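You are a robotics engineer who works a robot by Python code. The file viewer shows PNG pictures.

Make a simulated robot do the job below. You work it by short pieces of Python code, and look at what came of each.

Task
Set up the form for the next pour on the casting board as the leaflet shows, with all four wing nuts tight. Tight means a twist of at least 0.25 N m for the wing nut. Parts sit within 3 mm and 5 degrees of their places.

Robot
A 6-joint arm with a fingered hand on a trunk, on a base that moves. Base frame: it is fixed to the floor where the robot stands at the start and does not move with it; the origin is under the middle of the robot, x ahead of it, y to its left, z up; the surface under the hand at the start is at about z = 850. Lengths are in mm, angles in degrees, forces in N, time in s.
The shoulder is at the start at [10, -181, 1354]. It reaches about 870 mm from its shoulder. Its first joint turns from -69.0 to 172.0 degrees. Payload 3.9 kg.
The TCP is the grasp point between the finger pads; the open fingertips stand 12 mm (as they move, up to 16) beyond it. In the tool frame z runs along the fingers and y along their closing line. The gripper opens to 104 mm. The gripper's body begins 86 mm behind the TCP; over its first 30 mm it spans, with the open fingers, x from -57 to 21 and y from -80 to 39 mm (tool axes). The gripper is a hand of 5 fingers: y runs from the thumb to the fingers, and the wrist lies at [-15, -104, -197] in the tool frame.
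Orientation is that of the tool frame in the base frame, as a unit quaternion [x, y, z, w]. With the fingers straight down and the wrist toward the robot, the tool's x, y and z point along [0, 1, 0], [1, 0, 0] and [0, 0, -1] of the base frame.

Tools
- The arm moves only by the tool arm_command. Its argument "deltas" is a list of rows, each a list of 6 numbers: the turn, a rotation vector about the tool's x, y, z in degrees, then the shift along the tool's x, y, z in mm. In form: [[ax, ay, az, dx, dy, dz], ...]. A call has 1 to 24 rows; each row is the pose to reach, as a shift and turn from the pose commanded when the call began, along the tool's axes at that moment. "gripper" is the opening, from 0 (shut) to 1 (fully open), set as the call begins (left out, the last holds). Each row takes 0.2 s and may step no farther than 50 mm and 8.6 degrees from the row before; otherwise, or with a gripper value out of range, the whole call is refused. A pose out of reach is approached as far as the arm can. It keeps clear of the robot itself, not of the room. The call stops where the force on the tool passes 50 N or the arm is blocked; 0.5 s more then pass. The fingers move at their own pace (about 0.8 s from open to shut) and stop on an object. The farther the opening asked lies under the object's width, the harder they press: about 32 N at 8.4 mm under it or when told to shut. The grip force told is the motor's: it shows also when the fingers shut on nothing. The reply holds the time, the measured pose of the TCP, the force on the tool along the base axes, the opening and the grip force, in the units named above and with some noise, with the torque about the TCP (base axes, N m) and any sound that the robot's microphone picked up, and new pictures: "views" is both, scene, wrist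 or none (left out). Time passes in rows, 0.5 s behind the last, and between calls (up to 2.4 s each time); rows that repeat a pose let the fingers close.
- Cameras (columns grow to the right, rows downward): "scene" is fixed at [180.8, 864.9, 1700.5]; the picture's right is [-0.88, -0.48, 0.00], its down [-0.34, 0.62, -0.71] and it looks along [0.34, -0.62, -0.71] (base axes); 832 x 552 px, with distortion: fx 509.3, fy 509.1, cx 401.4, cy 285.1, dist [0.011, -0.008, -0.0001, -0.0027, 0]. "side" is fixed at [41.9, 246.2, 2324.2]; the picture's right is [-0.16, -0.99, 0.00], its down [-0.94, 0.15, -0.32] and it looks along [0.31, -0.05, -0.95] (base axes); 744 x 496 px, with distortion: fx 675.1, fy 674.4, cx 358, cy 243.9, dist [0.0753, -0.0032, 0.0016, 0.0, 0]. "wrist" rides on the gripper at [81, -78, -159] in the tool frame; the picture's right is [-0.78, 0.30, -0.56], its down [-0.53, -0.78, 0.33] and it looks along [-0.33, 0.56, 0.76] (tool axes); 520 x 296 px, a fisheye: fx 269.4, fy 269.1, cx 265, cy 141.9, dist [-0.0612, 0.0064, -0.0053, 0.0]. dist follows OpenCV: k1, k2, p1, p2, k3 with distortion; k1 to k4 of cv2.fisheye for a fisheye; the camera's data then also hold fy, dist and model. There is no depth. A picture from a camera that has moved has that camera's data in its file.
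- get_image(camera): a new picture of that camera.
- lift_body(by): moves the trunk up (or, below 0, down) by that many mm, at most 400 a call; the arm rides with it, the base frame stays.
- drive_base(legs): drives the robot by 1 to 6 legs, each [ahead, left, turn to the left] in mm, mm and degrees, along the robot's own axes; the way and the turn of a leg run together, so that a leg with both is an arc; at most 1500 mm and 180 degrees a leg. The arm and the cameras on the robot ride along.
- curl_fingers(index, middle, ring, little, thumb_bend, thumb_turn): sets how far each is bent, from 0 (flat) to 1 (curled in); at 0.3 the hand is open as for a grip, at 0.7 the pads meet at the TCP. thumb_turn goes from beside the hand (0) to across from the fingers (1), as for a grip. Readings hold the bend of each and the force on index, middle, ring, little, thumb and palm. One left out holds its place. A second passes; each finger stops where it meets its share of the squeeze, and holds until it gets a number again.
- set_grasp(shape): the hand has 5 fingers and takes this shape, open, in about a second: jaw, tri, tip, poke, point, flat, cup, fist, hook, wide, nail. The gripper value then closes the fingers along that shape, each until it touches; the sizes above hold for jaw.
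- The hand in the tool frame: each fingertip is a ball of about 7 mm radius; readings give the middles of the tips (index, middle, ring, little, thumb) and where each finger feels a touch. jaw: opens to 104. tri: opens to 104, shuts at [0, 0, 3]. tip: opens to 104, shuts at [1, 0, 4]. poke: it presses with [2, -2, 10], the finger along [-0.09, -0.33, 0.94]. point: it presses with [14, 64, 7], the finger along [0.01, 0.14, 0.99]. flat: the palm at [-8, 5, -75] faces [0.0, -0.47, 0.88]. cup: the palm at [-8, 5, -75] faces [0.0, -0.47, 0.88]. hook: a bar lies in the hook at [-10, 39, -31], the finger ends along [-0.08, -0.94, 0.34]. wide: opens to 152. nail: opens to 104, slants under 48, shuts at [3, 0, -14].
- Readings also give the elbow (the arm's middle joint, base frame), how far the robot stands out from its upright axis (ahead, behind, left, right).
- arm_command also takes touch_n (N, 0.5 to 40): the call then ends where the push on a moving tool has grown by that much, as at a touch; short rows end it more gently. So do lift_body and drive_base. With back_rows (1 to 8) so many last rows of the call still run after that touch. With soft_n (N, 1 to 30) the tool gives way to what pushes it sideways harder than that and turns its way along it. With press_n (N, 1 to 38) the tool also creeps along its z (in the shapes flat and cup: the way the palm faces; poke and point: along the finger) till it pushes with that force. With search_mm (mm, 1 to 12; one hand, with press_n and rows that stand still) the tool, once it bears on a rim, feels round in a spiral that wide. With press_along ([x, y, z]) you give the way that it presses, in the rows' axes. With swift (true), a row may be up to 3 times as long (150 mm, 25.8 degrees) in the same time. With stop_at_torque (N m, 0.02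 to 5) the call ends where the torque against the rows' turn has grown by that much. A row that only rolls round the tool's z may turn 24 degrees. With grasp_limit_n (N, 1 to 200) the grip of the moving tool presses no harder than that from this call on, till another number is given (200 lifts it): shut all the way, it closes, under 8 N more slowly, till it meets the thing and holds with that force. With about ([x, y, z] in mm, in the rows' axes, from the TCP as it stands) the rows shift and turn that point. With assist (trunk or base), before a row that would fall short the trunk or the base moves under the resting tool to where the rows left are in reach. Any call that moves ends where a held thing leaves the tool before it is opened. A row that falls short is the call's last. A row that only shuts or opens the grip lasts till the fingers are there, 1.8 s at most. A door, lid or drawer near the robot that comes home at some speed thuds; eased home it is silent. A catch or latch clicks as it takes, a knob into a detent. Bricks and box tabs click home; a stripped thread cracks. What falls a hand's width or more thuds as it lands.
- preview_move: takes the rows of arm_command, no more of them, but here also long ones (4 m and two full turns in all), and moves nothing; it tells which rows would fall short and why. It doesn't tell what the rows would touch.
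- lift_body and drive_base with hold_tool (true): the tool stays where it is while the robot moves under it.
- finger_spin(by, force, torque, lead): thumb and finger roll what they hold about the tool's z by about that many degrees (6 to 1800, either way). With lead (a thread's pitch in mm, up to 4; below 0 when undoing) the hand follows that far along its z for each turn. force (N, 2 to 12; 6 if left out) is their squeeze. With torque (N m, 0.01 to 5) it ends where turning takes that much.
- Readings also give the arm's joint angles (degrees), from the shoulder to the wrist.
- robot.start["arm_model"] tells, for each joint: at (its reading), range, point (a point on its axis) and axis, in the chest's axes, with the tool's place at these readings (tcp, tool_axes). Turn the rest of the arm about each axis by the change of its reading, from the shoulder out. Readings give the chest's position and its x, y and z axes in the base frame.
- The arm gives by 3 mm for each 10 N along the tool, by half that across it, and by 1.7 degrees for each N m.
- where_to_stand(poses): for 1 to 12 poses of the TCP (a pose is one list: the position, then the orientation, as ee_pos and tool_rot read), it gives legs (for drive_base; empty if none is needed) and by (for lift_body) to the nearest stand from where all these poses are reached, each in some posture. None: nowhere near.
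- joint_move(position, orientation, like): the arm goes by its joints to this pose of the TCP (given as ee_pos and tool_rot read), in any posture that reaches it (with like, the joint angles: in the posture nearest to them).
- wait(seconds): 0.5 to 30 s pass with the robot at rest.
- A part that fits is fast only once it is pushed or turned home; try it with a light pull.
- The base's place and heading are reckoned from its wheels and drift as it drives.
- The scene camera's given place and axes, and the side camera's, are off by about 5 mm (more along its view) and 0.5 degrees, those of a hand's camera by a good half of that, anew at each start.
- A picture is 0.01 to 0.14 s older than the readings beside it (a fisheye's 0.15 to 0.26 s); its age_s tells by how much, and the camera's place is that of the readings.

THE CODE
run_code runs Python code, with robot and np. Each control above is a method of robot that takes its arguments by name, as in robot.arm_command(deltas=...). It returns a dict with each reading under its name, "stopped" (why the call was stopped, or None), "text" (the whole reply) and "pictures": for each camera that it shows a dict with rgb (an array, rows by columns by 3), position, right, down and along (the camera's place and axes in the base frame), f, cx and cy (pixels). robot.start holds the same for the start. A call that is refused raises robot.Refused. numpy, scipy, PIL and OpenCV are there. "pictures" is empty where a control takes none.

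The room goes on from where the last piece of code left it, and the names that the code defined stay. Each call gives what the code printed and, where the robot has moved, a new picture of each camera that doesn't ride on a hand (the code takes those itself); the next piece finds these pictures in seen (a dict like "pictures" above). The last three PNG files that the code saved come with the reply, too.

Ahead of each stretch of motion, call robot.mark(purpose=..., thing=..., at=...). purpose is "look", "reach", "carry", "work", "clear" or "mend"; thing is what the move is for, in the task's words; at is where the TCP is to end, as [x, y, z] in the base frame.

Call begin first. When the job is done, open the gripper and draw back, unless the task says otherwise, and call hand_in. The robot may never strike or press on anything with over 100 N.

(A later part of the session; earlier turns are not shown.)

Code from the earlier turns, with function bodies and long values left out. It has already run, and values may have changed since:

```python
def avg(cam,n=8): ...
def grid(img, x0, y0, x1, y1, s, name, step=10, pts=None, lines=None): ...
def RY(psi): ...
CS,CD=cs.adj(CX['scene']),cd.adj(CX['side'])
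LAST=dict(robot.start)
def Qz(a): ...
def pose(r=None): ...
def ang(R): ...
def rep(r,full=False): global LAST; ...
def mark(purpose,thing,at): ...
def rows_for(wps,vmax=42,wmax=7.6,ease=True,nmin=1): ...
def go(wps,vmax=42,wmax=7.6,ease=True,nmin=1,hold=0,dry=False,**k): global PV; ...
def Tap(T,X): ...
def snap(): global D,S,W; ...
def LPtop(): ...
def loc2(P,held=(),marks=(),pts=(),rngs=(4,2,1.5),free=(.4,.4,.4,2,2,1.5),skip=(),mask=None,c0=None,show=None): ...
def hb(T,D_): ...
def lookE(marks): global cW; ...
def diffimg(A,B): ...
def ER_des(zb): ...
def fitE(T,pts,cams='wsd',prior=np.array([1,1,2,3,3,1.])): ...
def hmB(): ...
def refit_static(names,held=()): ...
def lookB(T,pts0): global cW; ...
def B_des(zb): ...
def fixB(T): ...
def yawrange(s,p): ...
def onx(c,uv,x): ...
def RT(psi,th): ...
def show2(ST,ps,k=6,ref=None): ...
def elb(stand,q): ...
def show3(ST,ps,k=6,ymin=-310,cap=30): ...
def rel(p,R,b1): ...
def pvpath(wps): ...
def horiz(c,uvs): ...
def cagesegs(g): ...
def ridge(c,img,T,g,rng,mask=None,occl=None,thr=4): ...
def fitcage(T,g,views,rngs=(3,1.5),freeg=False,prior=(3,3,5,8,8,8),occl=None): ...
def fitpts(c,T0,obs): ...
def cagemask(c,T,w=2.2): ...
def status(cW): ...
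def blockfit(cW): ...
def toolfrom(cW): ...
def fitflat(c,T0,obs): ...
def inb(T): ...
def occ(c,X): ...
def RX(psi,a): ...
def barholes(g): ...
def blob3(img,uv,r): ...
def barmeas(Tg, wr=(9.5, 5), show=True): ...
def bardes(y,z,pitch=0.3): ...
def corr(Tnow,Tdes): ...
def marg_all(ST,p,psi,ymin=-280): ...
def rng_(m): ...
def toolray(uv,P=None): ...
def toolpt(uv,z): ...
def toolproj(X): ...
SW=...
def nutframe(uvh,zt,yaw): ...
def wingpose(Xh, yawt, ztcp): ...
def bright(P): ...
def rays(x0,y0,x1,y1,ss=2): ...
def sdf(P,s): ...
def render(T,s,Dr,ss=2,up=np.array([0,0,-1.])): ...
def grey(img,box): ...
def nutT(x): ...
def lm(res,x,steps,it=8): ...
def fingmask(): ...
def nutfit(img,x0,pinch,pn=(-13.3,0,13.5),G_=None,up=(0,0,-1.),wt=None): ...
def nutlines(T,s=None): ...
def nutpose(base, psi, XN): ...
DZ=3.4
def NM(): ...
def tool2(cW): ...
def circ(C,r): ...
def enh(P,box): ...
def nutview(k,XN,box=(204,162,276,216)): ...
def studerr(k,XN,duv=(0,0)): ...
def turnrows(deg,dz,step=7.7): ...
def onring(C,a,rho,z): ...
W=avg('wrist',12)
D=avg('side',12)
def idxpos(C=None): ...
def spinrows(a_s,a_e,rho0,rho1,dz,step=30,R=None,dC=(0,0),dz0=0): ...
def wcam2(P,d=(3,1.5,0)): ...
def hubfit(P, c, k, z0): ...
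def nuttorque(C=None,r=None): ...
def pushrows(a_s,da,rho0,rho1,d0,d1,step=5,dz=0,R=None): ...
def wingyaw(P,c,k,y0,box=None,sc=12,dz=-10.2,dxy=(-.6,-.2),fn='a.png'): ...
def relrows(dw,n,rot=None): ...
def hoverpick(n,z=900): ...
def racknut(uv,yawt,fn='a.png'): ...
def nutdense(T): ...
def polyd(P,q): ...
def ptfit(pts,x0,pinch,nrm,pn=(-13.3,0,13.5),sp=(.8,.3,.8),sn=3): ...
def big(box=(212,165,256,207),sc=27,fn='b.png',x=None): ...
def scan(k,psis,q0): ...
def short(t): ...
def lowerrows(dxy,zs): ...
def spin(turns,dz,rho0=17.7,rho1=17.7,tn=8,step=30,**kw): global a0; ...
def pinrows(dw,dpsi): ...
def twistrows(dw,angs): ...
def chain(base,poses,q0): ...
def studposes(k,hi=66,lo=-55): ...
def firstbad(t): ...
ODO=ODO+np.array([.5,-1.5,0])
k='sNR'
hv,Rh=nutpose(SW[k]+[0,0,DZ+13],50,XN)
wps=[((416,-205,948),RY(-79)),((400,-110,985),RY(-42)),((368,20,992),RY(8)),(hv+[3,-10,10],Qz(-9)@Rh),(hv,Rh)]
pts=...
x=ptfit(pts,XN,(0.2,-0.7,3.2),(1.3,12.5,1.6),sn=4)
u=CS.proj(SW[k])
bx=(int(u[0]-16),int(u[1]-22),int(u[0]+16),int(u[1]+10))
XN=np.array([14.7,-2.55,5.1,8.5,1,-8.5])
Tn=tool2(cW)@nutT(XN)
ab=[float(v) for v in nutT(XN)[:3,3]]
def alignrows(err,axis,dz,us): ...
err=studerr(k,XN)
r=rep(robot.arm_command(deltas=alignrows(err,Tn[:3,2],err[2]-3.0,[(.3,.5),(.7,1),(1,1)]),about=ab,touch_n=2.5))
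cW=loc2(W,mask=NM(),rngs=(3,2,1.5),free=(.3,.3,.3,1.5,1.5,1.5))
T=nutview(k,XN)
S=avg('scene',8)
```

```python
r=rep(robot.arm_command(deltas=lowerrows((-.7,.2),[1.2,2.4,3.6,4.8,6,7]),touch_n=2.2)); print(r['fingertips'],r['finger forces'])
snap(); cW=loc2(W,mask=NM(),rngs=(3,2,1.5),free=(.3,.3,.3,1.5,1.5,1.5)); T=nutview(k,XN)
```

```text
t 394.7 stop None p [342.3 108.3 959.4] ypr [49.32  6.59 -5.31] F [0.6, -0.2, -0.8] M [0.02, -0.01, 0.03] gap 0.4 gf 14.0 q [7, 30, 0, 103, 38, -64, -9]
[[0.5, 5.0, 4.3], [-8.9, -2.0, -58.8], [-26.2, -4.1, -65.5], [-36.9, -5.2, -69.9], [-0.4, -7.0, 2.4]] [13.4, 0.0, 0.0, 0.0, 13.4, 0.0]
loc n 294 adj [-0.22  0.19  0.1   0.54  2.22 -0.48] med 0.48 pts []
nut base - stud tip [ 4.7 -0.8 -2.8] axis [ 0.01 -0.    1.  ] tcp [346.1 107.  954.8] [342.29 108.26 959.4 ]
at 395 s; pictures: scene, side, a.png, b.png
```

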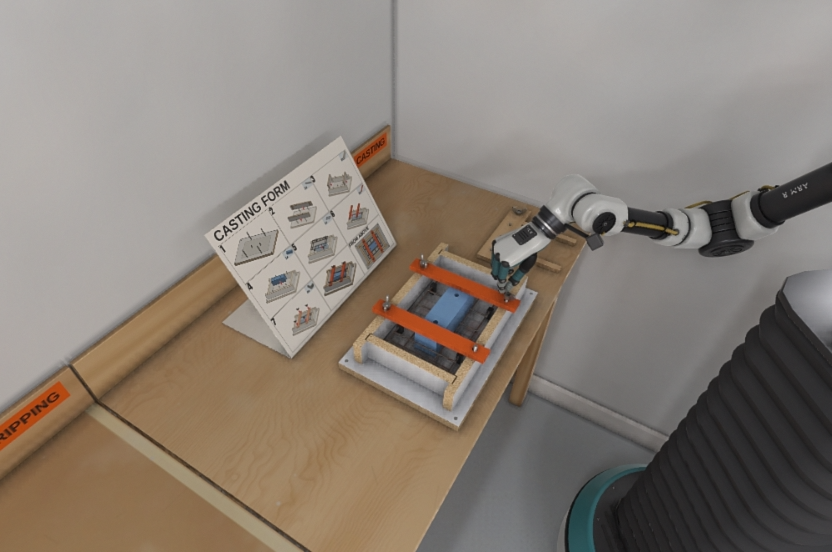

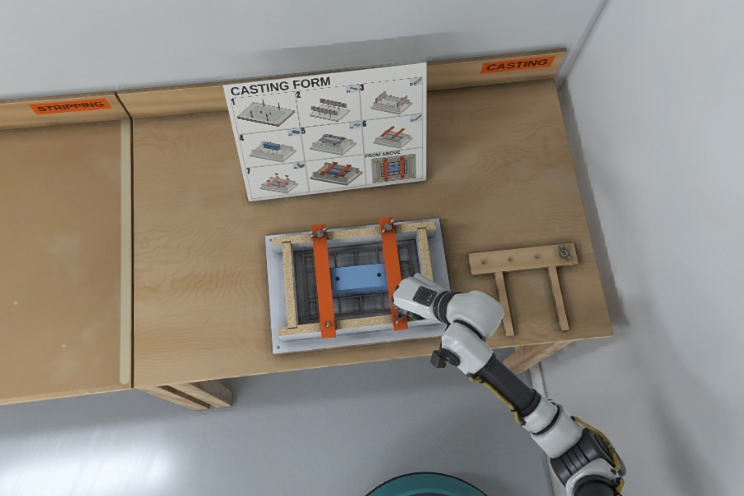

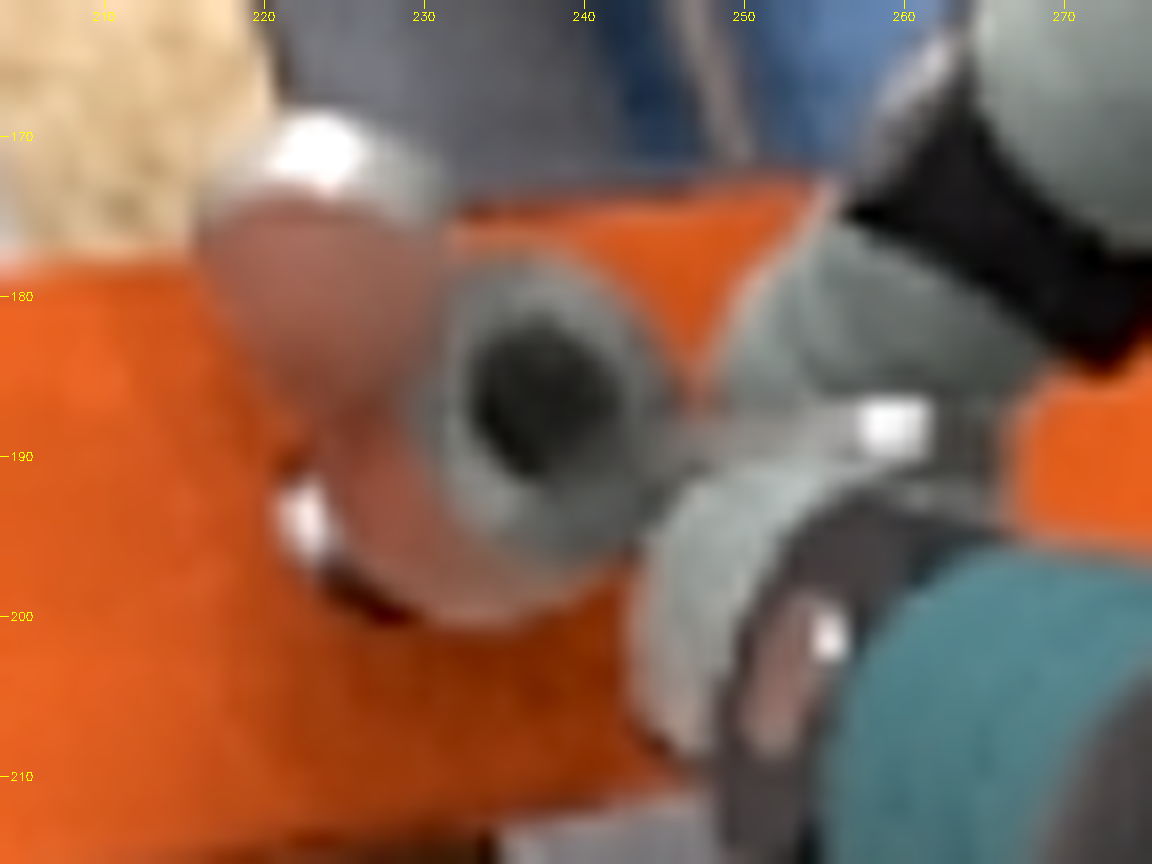

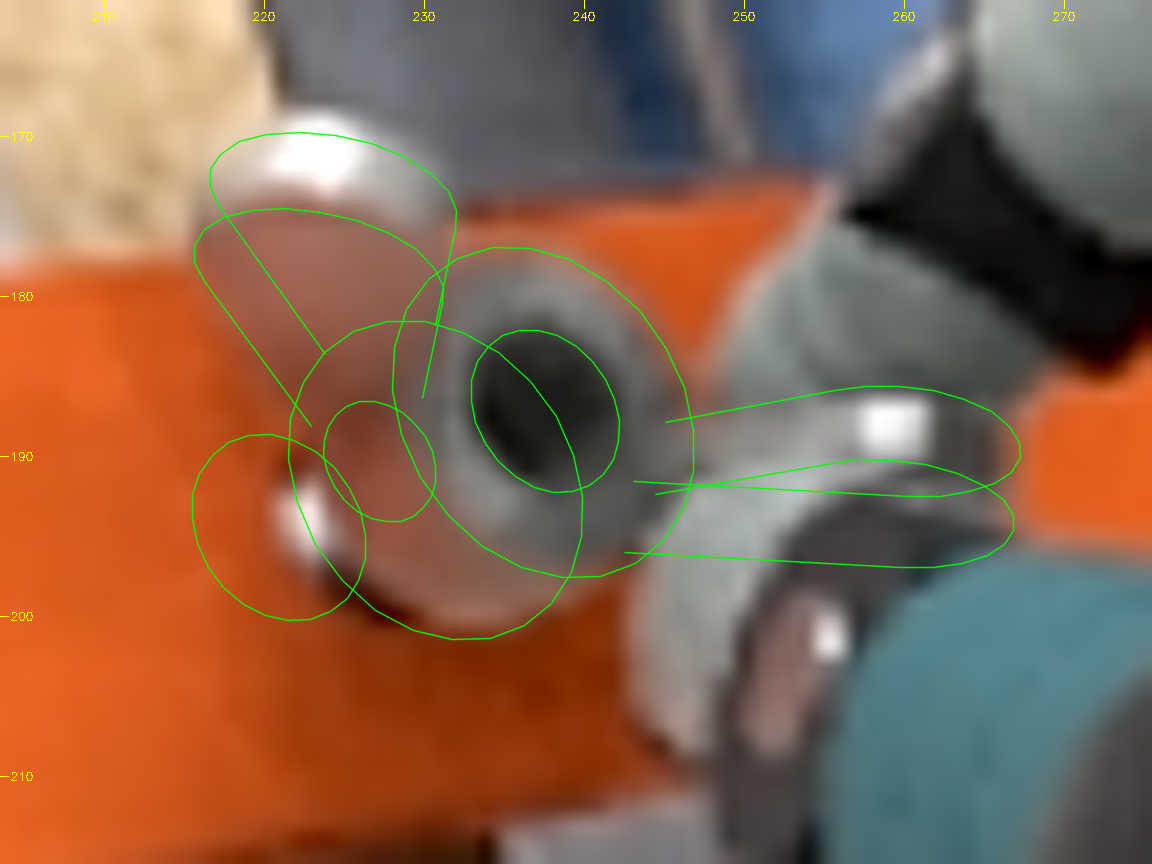

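```python
ODO=ODO+np.array([-1.7,-.9,0])
def locw(show=None):
    best=None
    for d in ((0,0,0),(-2.5,0,0),(2.5,0,0),(0,2.5,0),(0,-2.5,0)):
        import io,contextlib
        buf=io.StringIO()
        with contextlib.redirect_stdout(buf): c=loc2(W,mask=NM(),c0=wcam2(W,d),rngs=(3,2,1.5),free=(.3,.3,.3,1.5,1.5,1.5))
        n=int(buf.getvalue().split()[2])
        if best is None or n>best[0]: best=(n,c,buf.getvalue())
    print(best[2].strip()); return best[1]
cW=locw(); T=nutview(k,XN); e=T[:3,3]-SW[k]
assert np.linalg.norm(e[:2])<1.6 and e[2]<-1.5
p,R=pose(); mark('work','wing nut',SW[k]+[0,0,DZ-4]+Qz(-110)@(p-(SW[k]+[0,0,DZ-3])))
rows=turnrows(110,float(np.clip(e[2]+4.8,.4,2.2)))
print(short(robot.preview_move(deltas=rows)['text']))
r=rep(robot.arm_command(deltas=rows,about=[14.4,-3.7,15.3],grasp_limit_n=9)); print(r['fingertips'],r['finger forces'])
snap(); cW=locw(); T=nutview(k,XN)
```

```text
loc n 409 adj [-0.28 -0.12  0.2  -3.91  1.58 -2.48] med 0.41 pts []
nut base - stud tip [-0.5 -0.4 -3.1] axis [-0. -0.  1.] tcp [340.7 107.4 954.5] [340.59 107.36 959.4 ]
ok
t 398.2 stop None p [316.8 109.3 957.3] ypr [-60.03  -7.44  -4.2 ] F [0.3, 0.3, 0.4] M [-0.01, -0.02, -0.05] gap 0.2 gf 9.2 q [26, -5, 0, 73, -51, -101, 87]
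[[0.5, 5.0, 4.3], [-8.9, -2.0, -58.8], [-26.2, -4.1, -65.5], [-36.9, -5.2, -69.9], [1.5, -8.6, 2.9]] [8.4, 0.0, 0.0, 0.0, 8.4, 0.1]
loc n 461 adj [-0.37  0.35  0.27  0.41  5.09 -1.09] med 0.56 pts []
nut base - stud tip [-0.7  0.5 -4.5] axis [ 0. -0.  1.] tcp [316.4 107.4 953.1] [316.81 109.32 957.3 ]
at 398 s; pictures: scene, side, a.png, b.png
```

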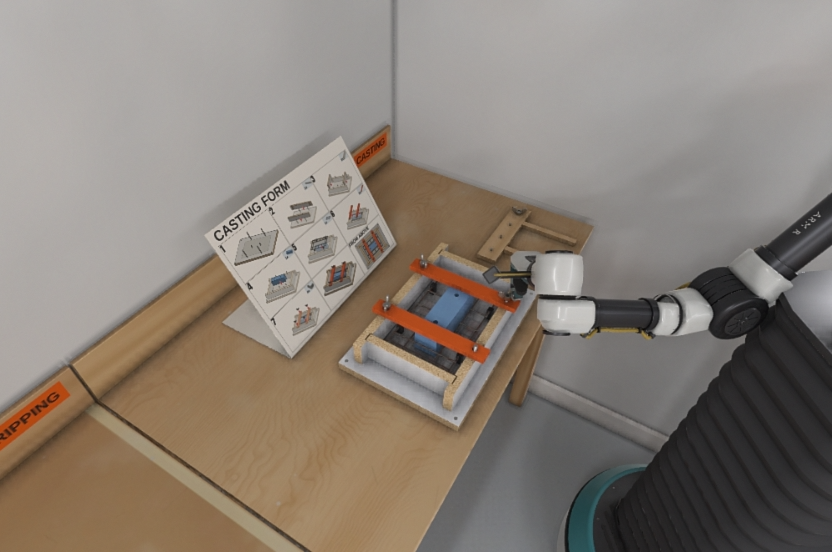

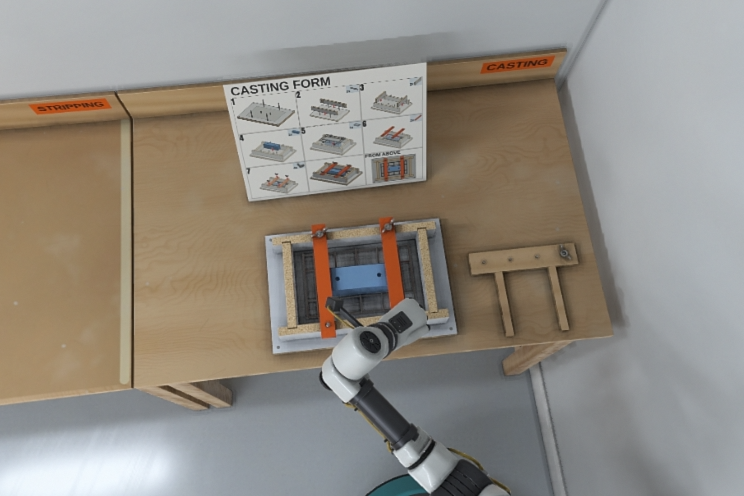

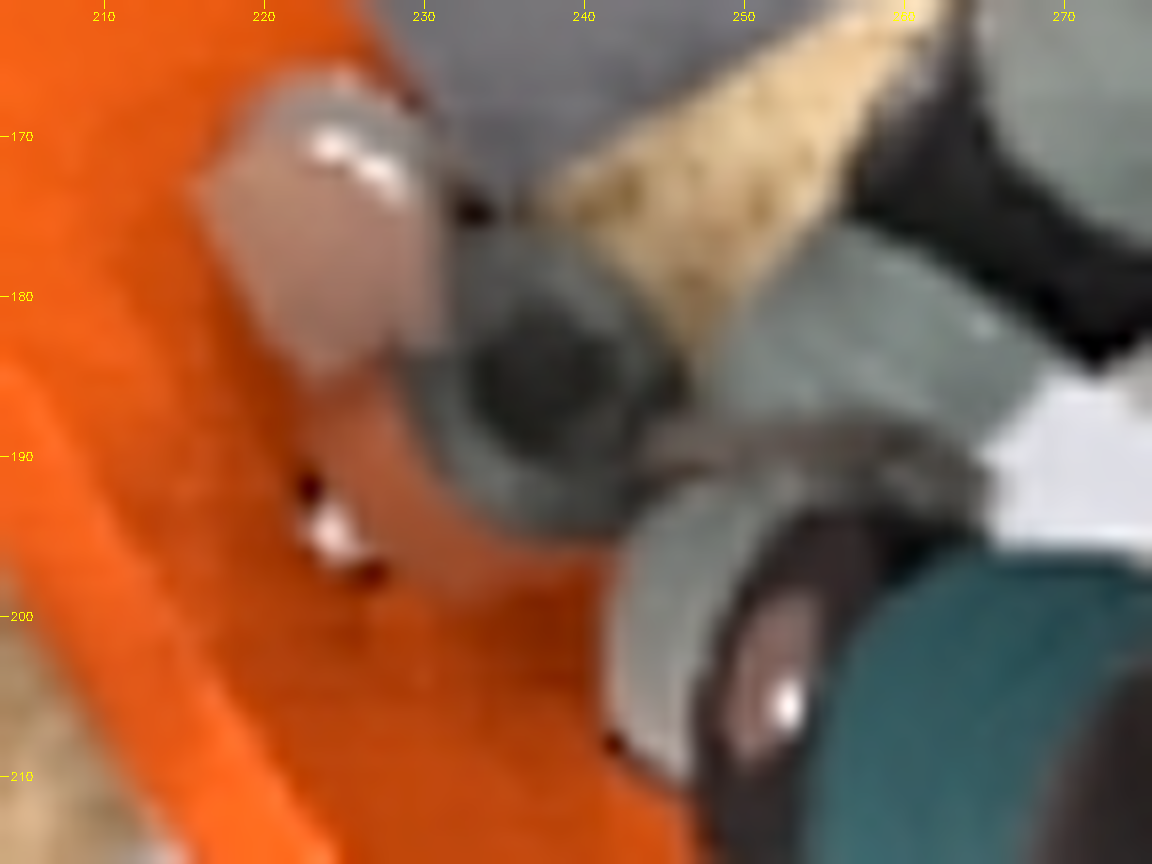

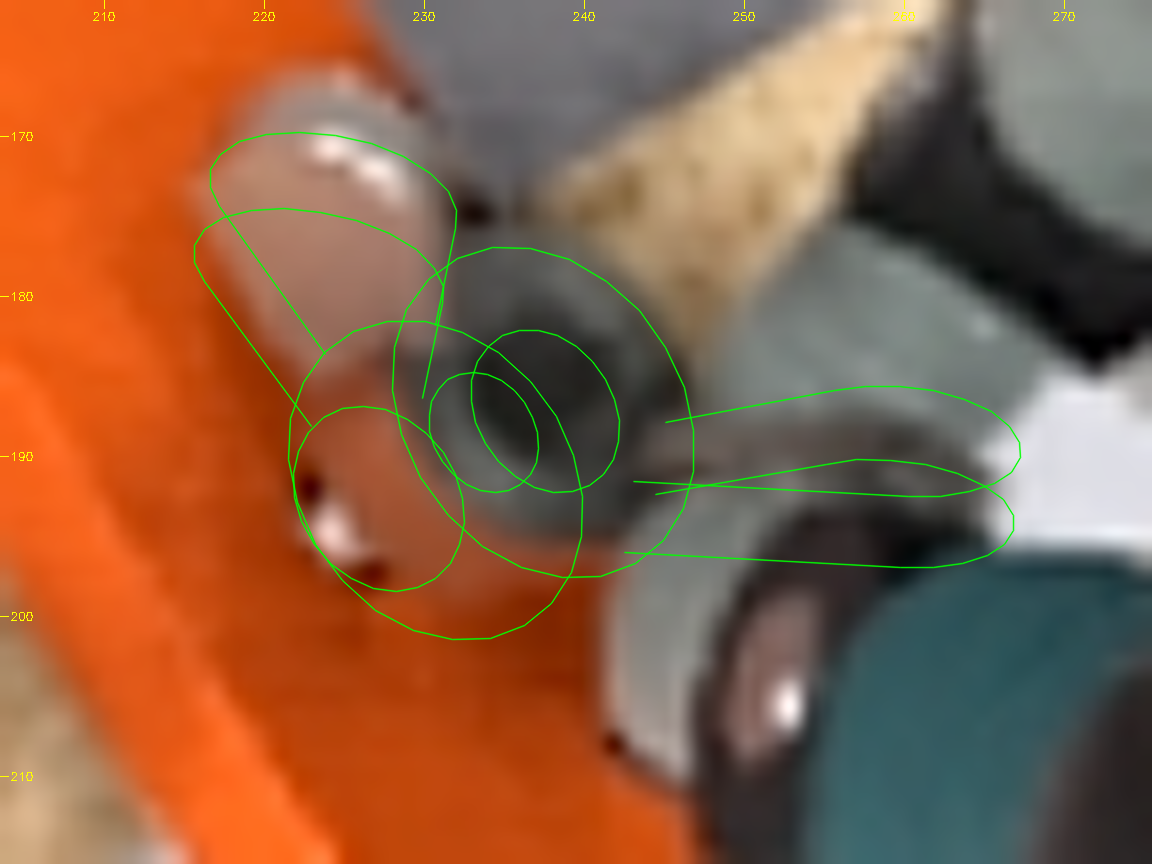

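```python
Rl=RY(-60); IDX=np.array([.8,46.5,4.2]); Hw=SW[k]+[0,1.2,0]
a0=-88.; tgt=onring(Hw,a0,18.0,956.3)-Rl@IDX
mark('work','wing nut',tgt)
rows=rows_for([(tgt,Rl)],vmax=12); rows=np.vstack([np.zeros(6),rows,rows[-1:]])
r=rep(robot.arm_command(deltas=[[float(v) for v in x.round(3)] for x in rows],gripper=80/104)); print(r['fingertips'][0],r['finger forces'],idxpos())
snap(); cW=locw(); Tt=tool2(cW); hf=hubfit(W,cW,k,0); print(Tt[:3,3],hf); wingyaw(W,cW,k,-146,dz=hf[0]-10,dxy=hf[1],sc=16)
b=Tap(Tt,IDX)-SW[k]-[hf[1][0],hf[1][1],0]; print(np.degrees(np.arctan2(b[1],b[0])),np.linalg.norm(b[:2]),b[2])
```

```text
t 400.6 stop None p [306.3 139.1 959.8] ypr [-59.78   0.28  -0.16] F [-0.7, -0.1, 0.0] M [0.0, 0.01, 0.0] gap 79.9 gf 0.1 q [28, -6, 0, 76, -44, -104, 86]
[-0.5, 46.3, 4.1] [0.0, 0.1, 0.0, 0.1, 0.0, 0.0] (-84.9, 17.8, 955.5)
loc n 508 adj [-0.59 -0.08  0.04 -0.92  2.85  0.32] med 0.55 pts []
[305.83 135.2  955.23] (np.float64(5.800000000000008), array([0.2 , 0.04]), np.float64(0.221))
-86.8296078566187 20.379003784940803 8.999420461013074
at 401 s; pictures: scene, side, a.png
```

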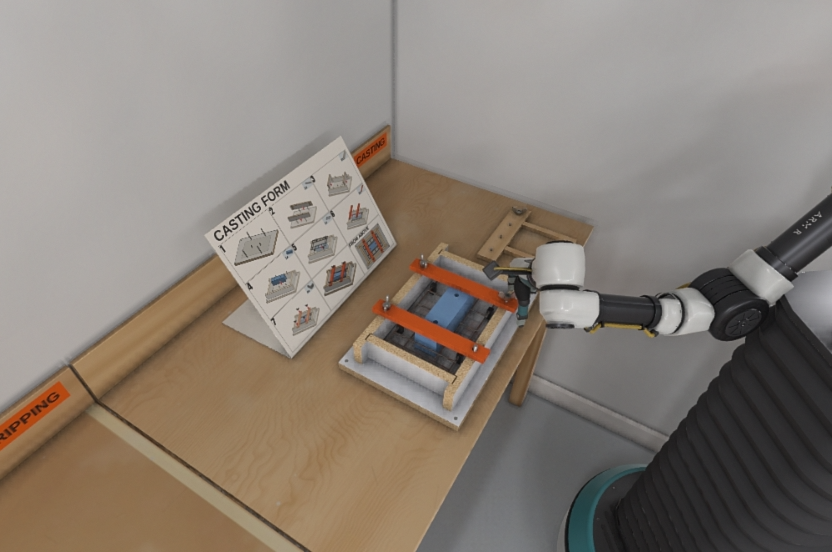

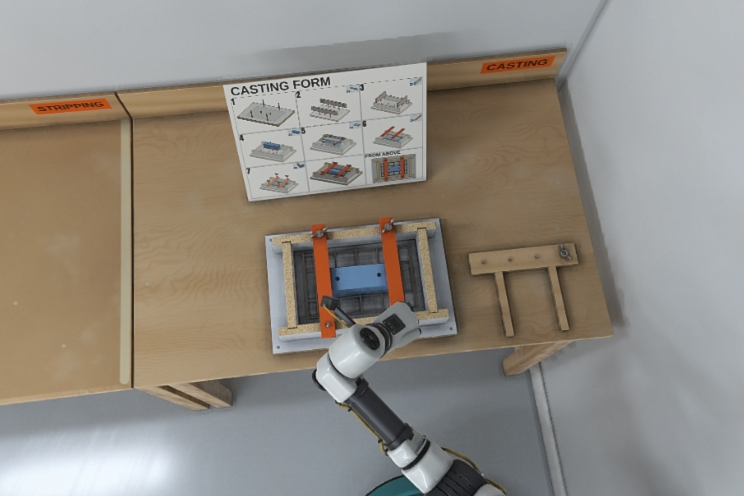

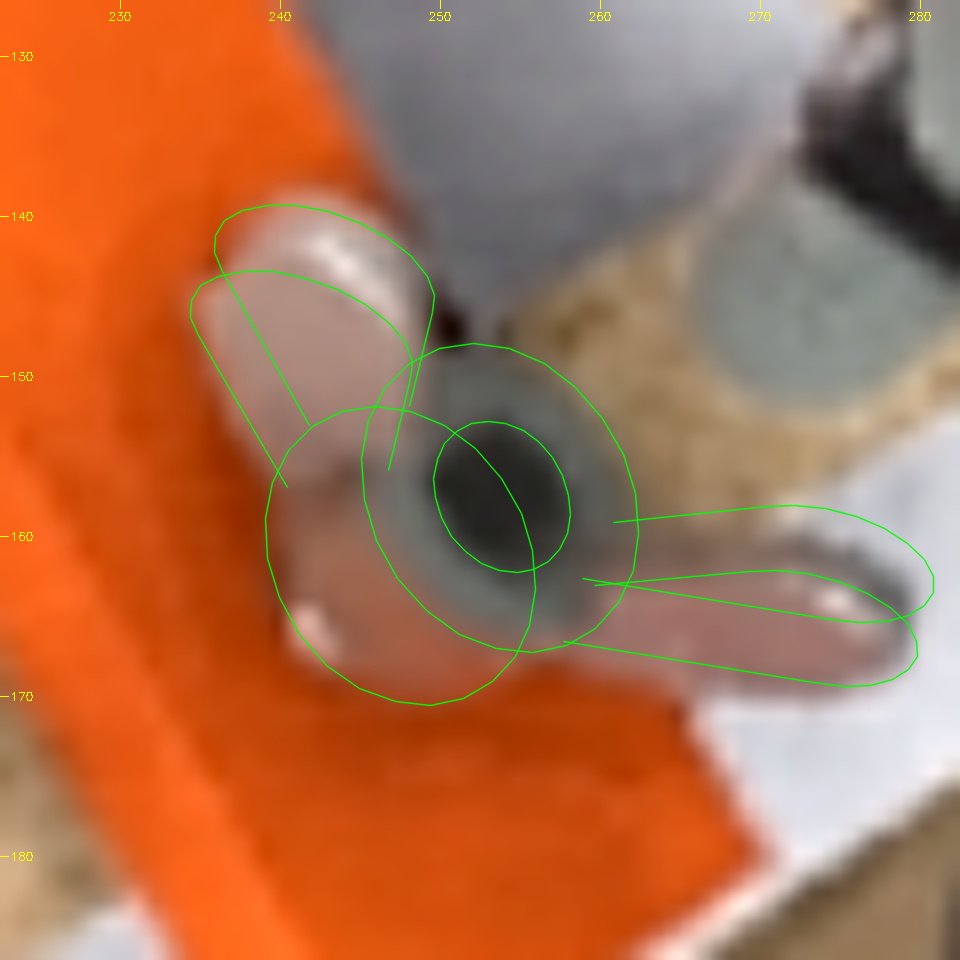

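```python
Hw=SW[k]+[.3,3.0,0]; a0=-87.
mark('work','wing nut',onring(Hw,a0,17.7,951)-Rl@IDX)
r=spin(2,-1.6,rho0=19.9,rho1=17.6)
if r['stopped'] is None and r['finger forces'][0]>0.7: r=spin(2,-2.3,rho0=17.6,rho1=17.6)
snap(); cW=locw(); Tt=tool2(cW); hf=hubfit(W,cW,k,0); print(Tt[:3,3],hf)
def ballwing():
    b=Tap(Tt,np.array(LAST['fingertips'][0]))-SW[k]-[-.3,-.2,0]; ab=np.degrees(np.arctan2(b[1],b[0])); wy=ab-np.degrees(np.arcsin(8.9/np.linalg.norm(b[:2]))); print('ball',round(ab),np.linalg.norm(b[:2]).round(1),b[2].round(1),'wing',round(wy)); return wy
wingyaw(W,cW,k,ballwing(),dz=hf[0]-10,dxy=hf[1],sc=16)
```

```text
t 410.0 stop None p [307.3 136.7 959.3] ypr [-59.78   0.17  -0.19] F [1.2, -0.6, 0.9] M [0.0, -0.01, 0.05] gap 83.2 gf 0.0 q [28, -6, 0, 76, -44, -104, 86]
torque sensor 0.042 by touch 0.030021177645410988 ball a -84.5 rho 26.5 z 954.7 tip [-1.2, 50.5, 4.6] touch [-4.2, 45.8, 4.1] ff 1.8
t 419.3 stop None p [305.5 139.5 956.1] ypr [-59.67   0.42  -0.24] F [2.1, -1.0, 0.2] M [0.02, -0.04, 0.09] gap 84.6 gf 0.1 q [28, -6, 0, 75, -44, -104, 87]
torque sensor 0.070 by touch 0.04998084701662 ball a -87.9 rho 23.5 z 951.3 tip [-1.2, 50.5, 4.6] touch [-5.1, 45.9, 1.2] ff 2.3
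loc n 498 adj [-0.11  0.32  0.3  -0.85  2.37 -3.21] med 0.54 pts []
[305.9  139.02 952.31] (np.float64(0.6000000000000041), array([ 0.17, -0.2 ]), np.float64(0.3))
ball -84 20.8 5.1 wing -110
at 420 s; pictures: scene, side, a.png
```

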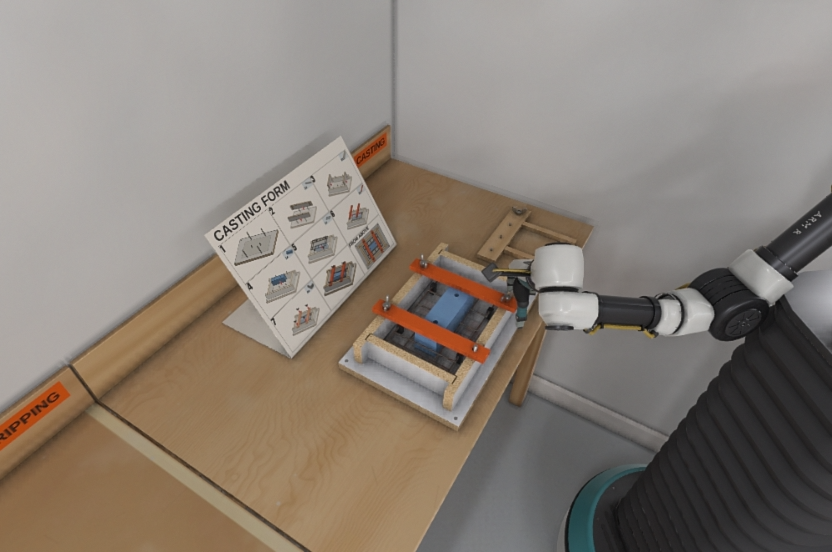

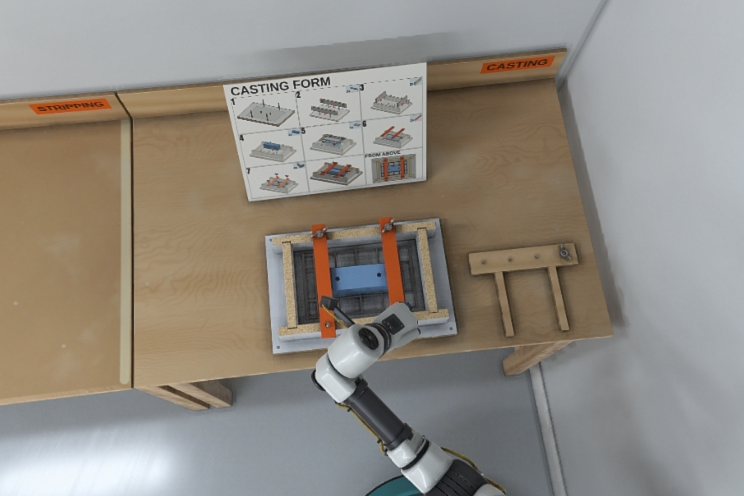

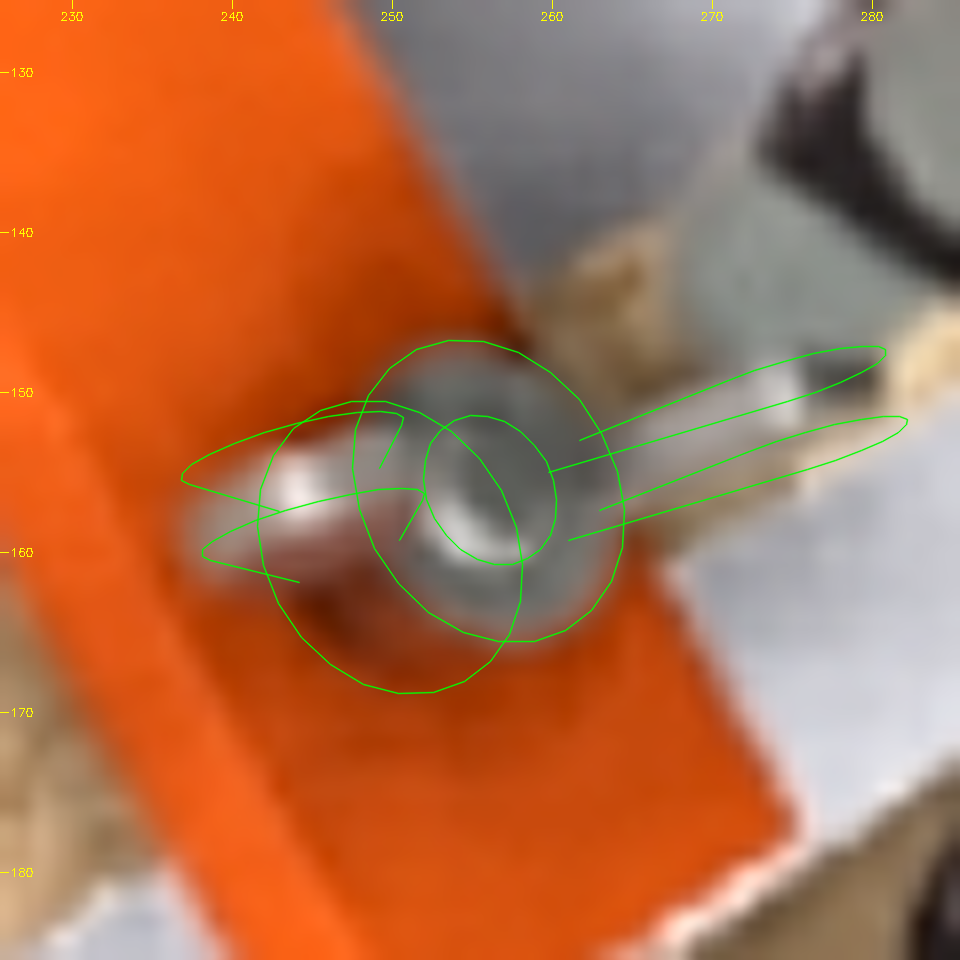

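```python
Hw=SW[k]+[0,.8,0]
r=spin(2,-1.6,rho0=17.6,rho1=17.3,tn=10)
snap(); cW=locw(); Tt=tool2(cW); hf=hubfit(W,cW,k,0); print(Tt[:3,3],hf)
wy=ballwing(); wingyaw(W,cW,k,wy,dz=-10.5,dxy=(0,0),sc=16); u=CD.proj(SW[k]); grid(D['rgb'],int(u[0]-20),int(u[1]-20),int(u[0]+20),int(u[1]+20),20,'b.png')
```

```text
t 422.4 stop stopped in row 6: the force on the tool changed by as much as was asked; the commanded pose now lies on the row's line, as far along as the tool got p [288.4 157.8 955.6] ypr [-61.2   -0.53  -0.25] F [-1.9, -9.0, 1.3] M [-0.05, -0.02, -0.33] gap 81.1 gf 0.0 q [29, -9, 0, 73, -47, -105, 89]
torque sensor 0.112 by touch 0.15323209799288615 ball a 177.0 rho 19.2 z 951.8 tip [-0.7, 45.4, 4.3] touch [4.3, 43.1, 2.2] ff 9.3
loc n 474 adj [-0.07  0.47  0.09 -0.32 -0.99 -2.27] med 0.54 pts []
[288.84 158.36 951.91] (np.float64(0.30000000000000426), array([-0.06, -0.04]), np.float64(0.297))
ball 172 18.4 5.5 wing 143
at 422 s; pictures: scene, side, a.png, b.png
```

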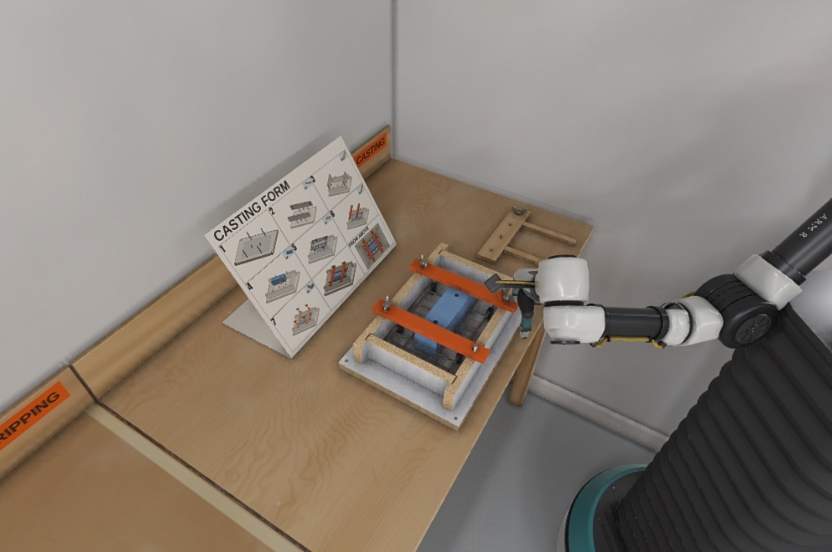

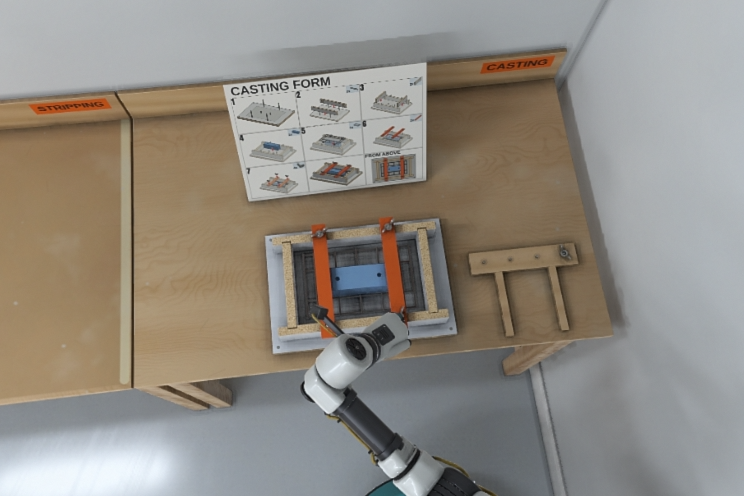

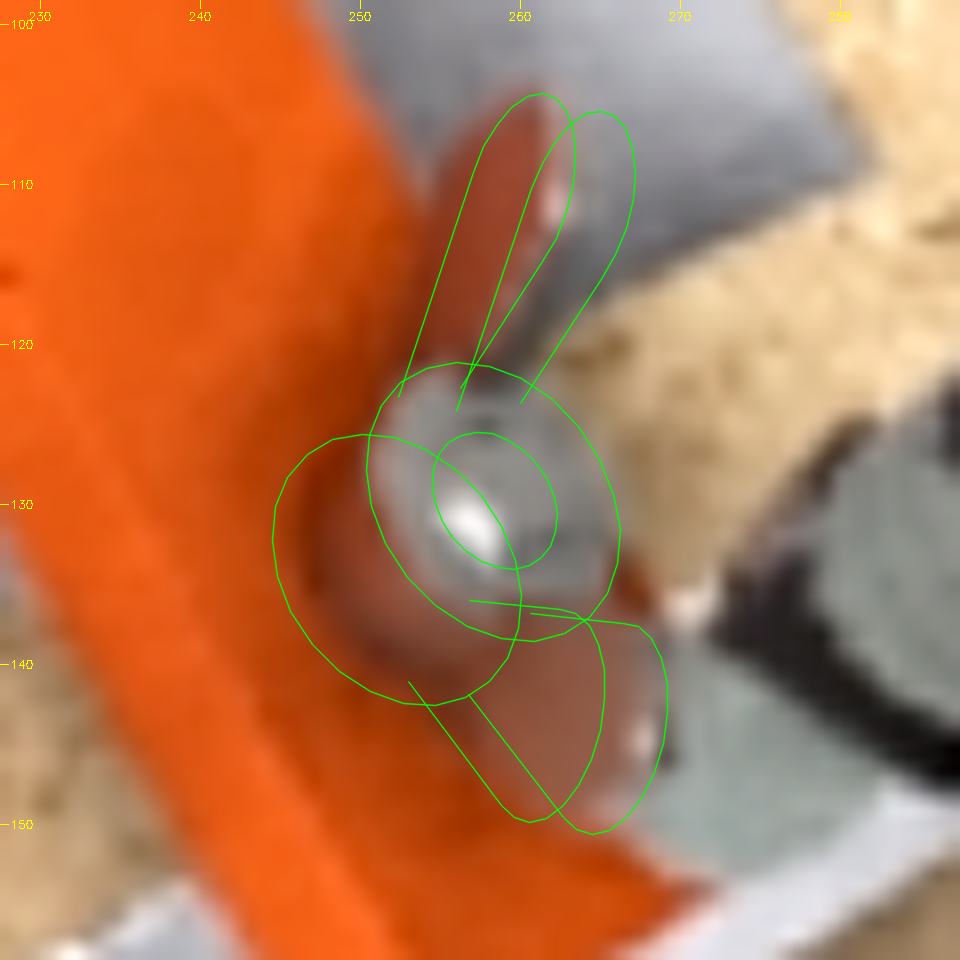

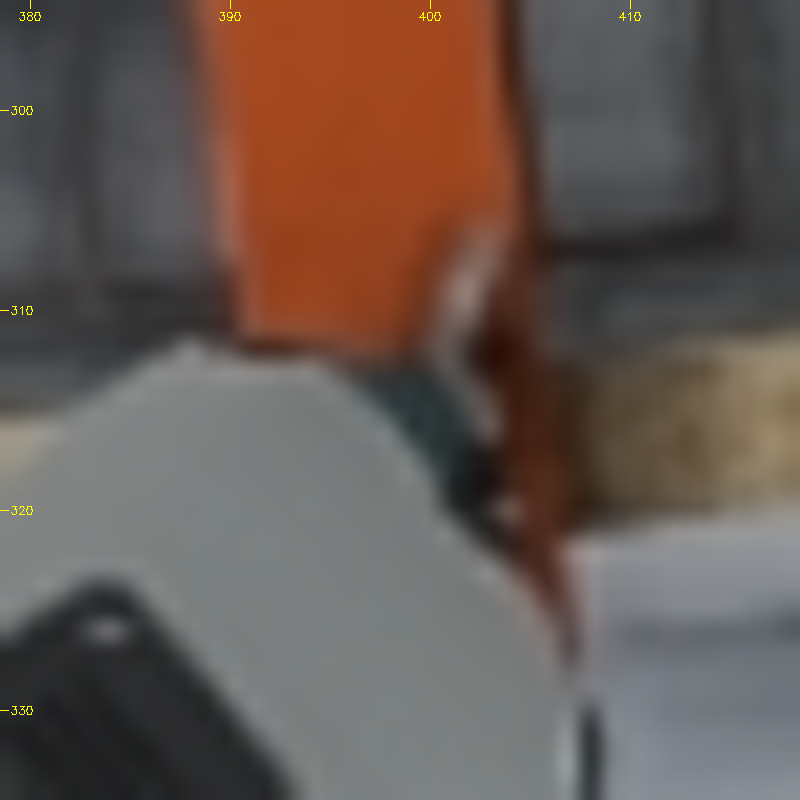

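```python
p,R=pose(); psi=13
pre=[((p[0],p[1]-5,980),RY(-55)),((Hw[0],Hw[1],980),RY(psi))]
angs=list(range(0,-81,-20))+list(range(-84,-111,-3)); fb=firstbad(pvpath(pre+[((Hw[0],Hw[1],954),RY(a)) for a in angs])); print(fb and (angs[fb[0]-3],fb[1]))
mark('reach','wing nut',[Hw[0],Hw[1],954])
go([((p[0]-.5,p[1]-4,962),RY(-60)),((p[0]+3,p[1]-10,980),RY(-50))],vmax=12,ease=False)
go([((Hw[0]-8,Hw[1]+8,982),RY(-14)),((Hw[0],Hw[1],974),RY(psi))],vmax=14,gripper=17/104,grasp_limit_n=60,hold=1)
print(LAST['fingertips'],LAST['finger forces'])
snap(); cW=locw(); Tt=tool2(cW); print(Tt[:3,3],ang(Tt[:3,:3])); wingyaw(W,cW,k,-34,dz=-10.7,dxy=(0,0),sc=16)
```

```text
(-99, 'joint 5 at its end (1 is at the shoulder)')
t 423.6 stop None p [293.7 152.6 980.6] ypr [-49.52   0.39   0.26] F [-0.8, -0.3, -0.5] M [-0.02, 0.0, 0.03] gap 81.0 gf 0.1 q [26, -9, 0, 83, -46, -102, 74]
t 426.2 stop None p [329.6 116.2 974.6] ypr [13.34 -0.23 -0.11] F [0.5, -0.3, 0.1] M [0.0, -0.03, -0.03] gap 16.6 gf 0.0 q [14, 11, 0, 103, -3, -83, 21]
[[0.2, 14.2, 3.9], [-8.7, -4.2, -47.0], [-25.9, -6.4, -55.8], [-36.2, -7.7, -62.1], [0.3, -17.6, 3.1]] [0.0, 0.1, 0.1, 0.0, 0.0, 0.0]
loc n 438 adj [-0.75  0.32 -0.01 -1.67  5.63 -2.84] med 0.57 pts []
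[329.48 115.52 969.78] [13.93  0.49 -0.25]
at 426 s; pictures: scene, side, a.png
```

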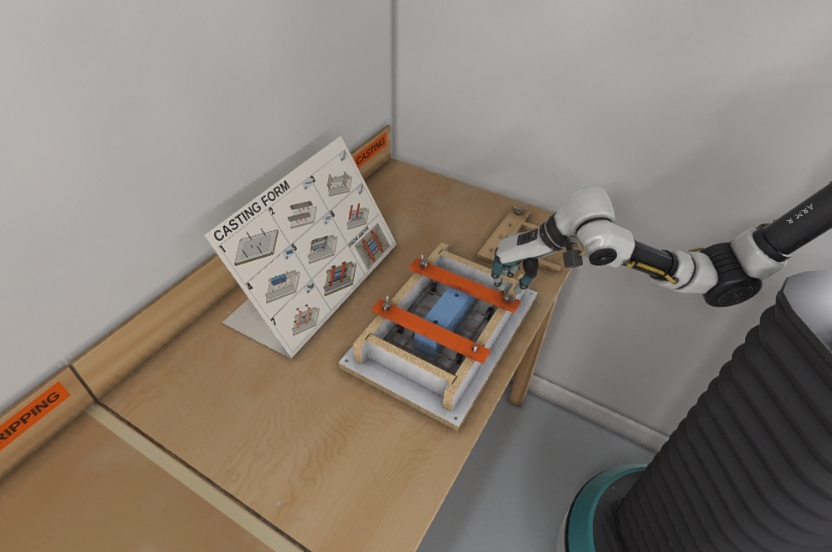

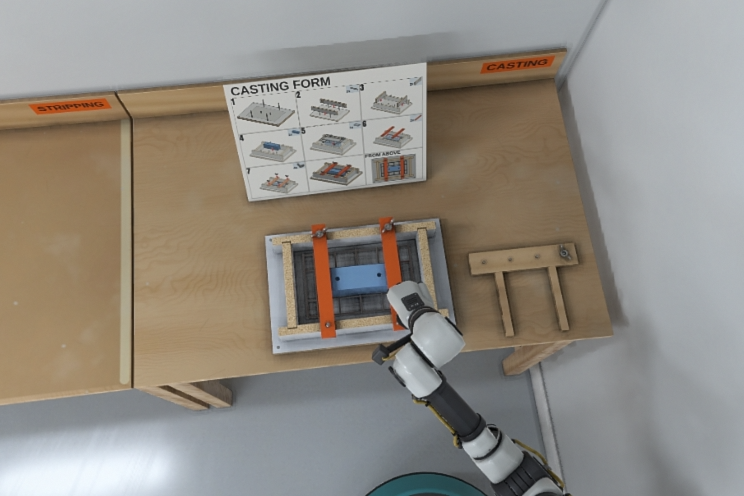

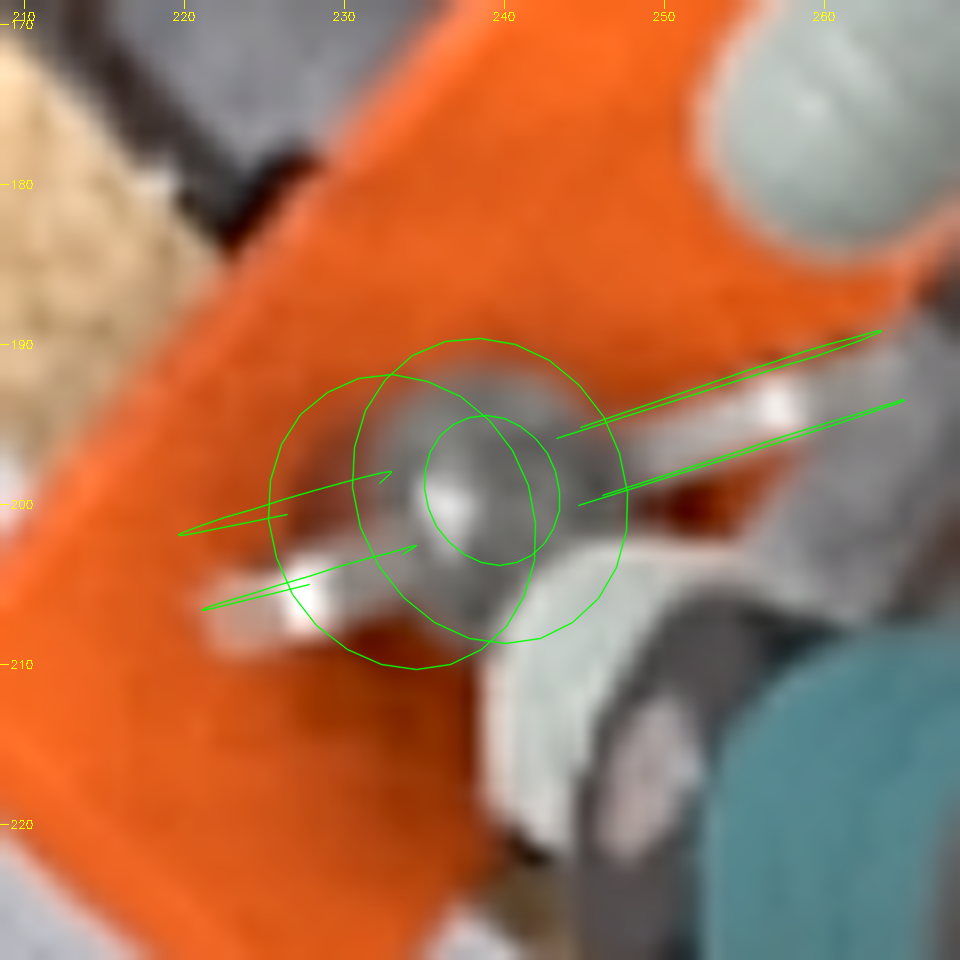

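```python
Xh=toolpt((239.8,200.3),Tt[2,3]-941.5); print(Xh,Tap(Tt,Xh))
dw=Tap(Tt,Xh+[0,.5,0])-Tt[:3,3]; dw[2]=950.0-Tt[2,3]; print(dw)
r=rep(robot.arm_command(deltas=pinrows(dw,3),touch_n=3)); print(r['fingertips'],r['finger forces'])
snap(); cW=locw(); Tt=tool2(cW); print(Tt[:3,3],ang(Tt[:3,:3])); wingyaw(W,cW,k,-29,dz=-10.7,dxy=(0,0),sc=16)
```

```text
[-0.58 -1.4  28.28] [328.38 114.86 941.49]
[ -0.61  -0.54 -19.78]
t 427.8 stop None p [328.3 115.6 954.6] ypr [16.04 -0.07 -0.09] F [-0.7, 0.7, 0.4] M [0.0, 0.0, 0.03] gap 16.6 gf 0.0 q [12, 12, 0, 102, 0, -79, 19]
[[0.2, 14.2, 3.9], [-8.7, -4.2, -47.0], [-25.9, -6.4, -55.8], [-36.2, -7.7, -62.1], [0.3, -17.6, 3.1]] [0.1, 0.0, 0.0, 0.0, 0.0, 0.1]
loc n 407 adj [-0.61  0.25  0.01  0.17  3.81 -1.57] med 0.54 pts []
[328.4  114.76 950.65] [16.49  0.37 -0.09]
at 428 s; pictures: scene, side, a.png
```

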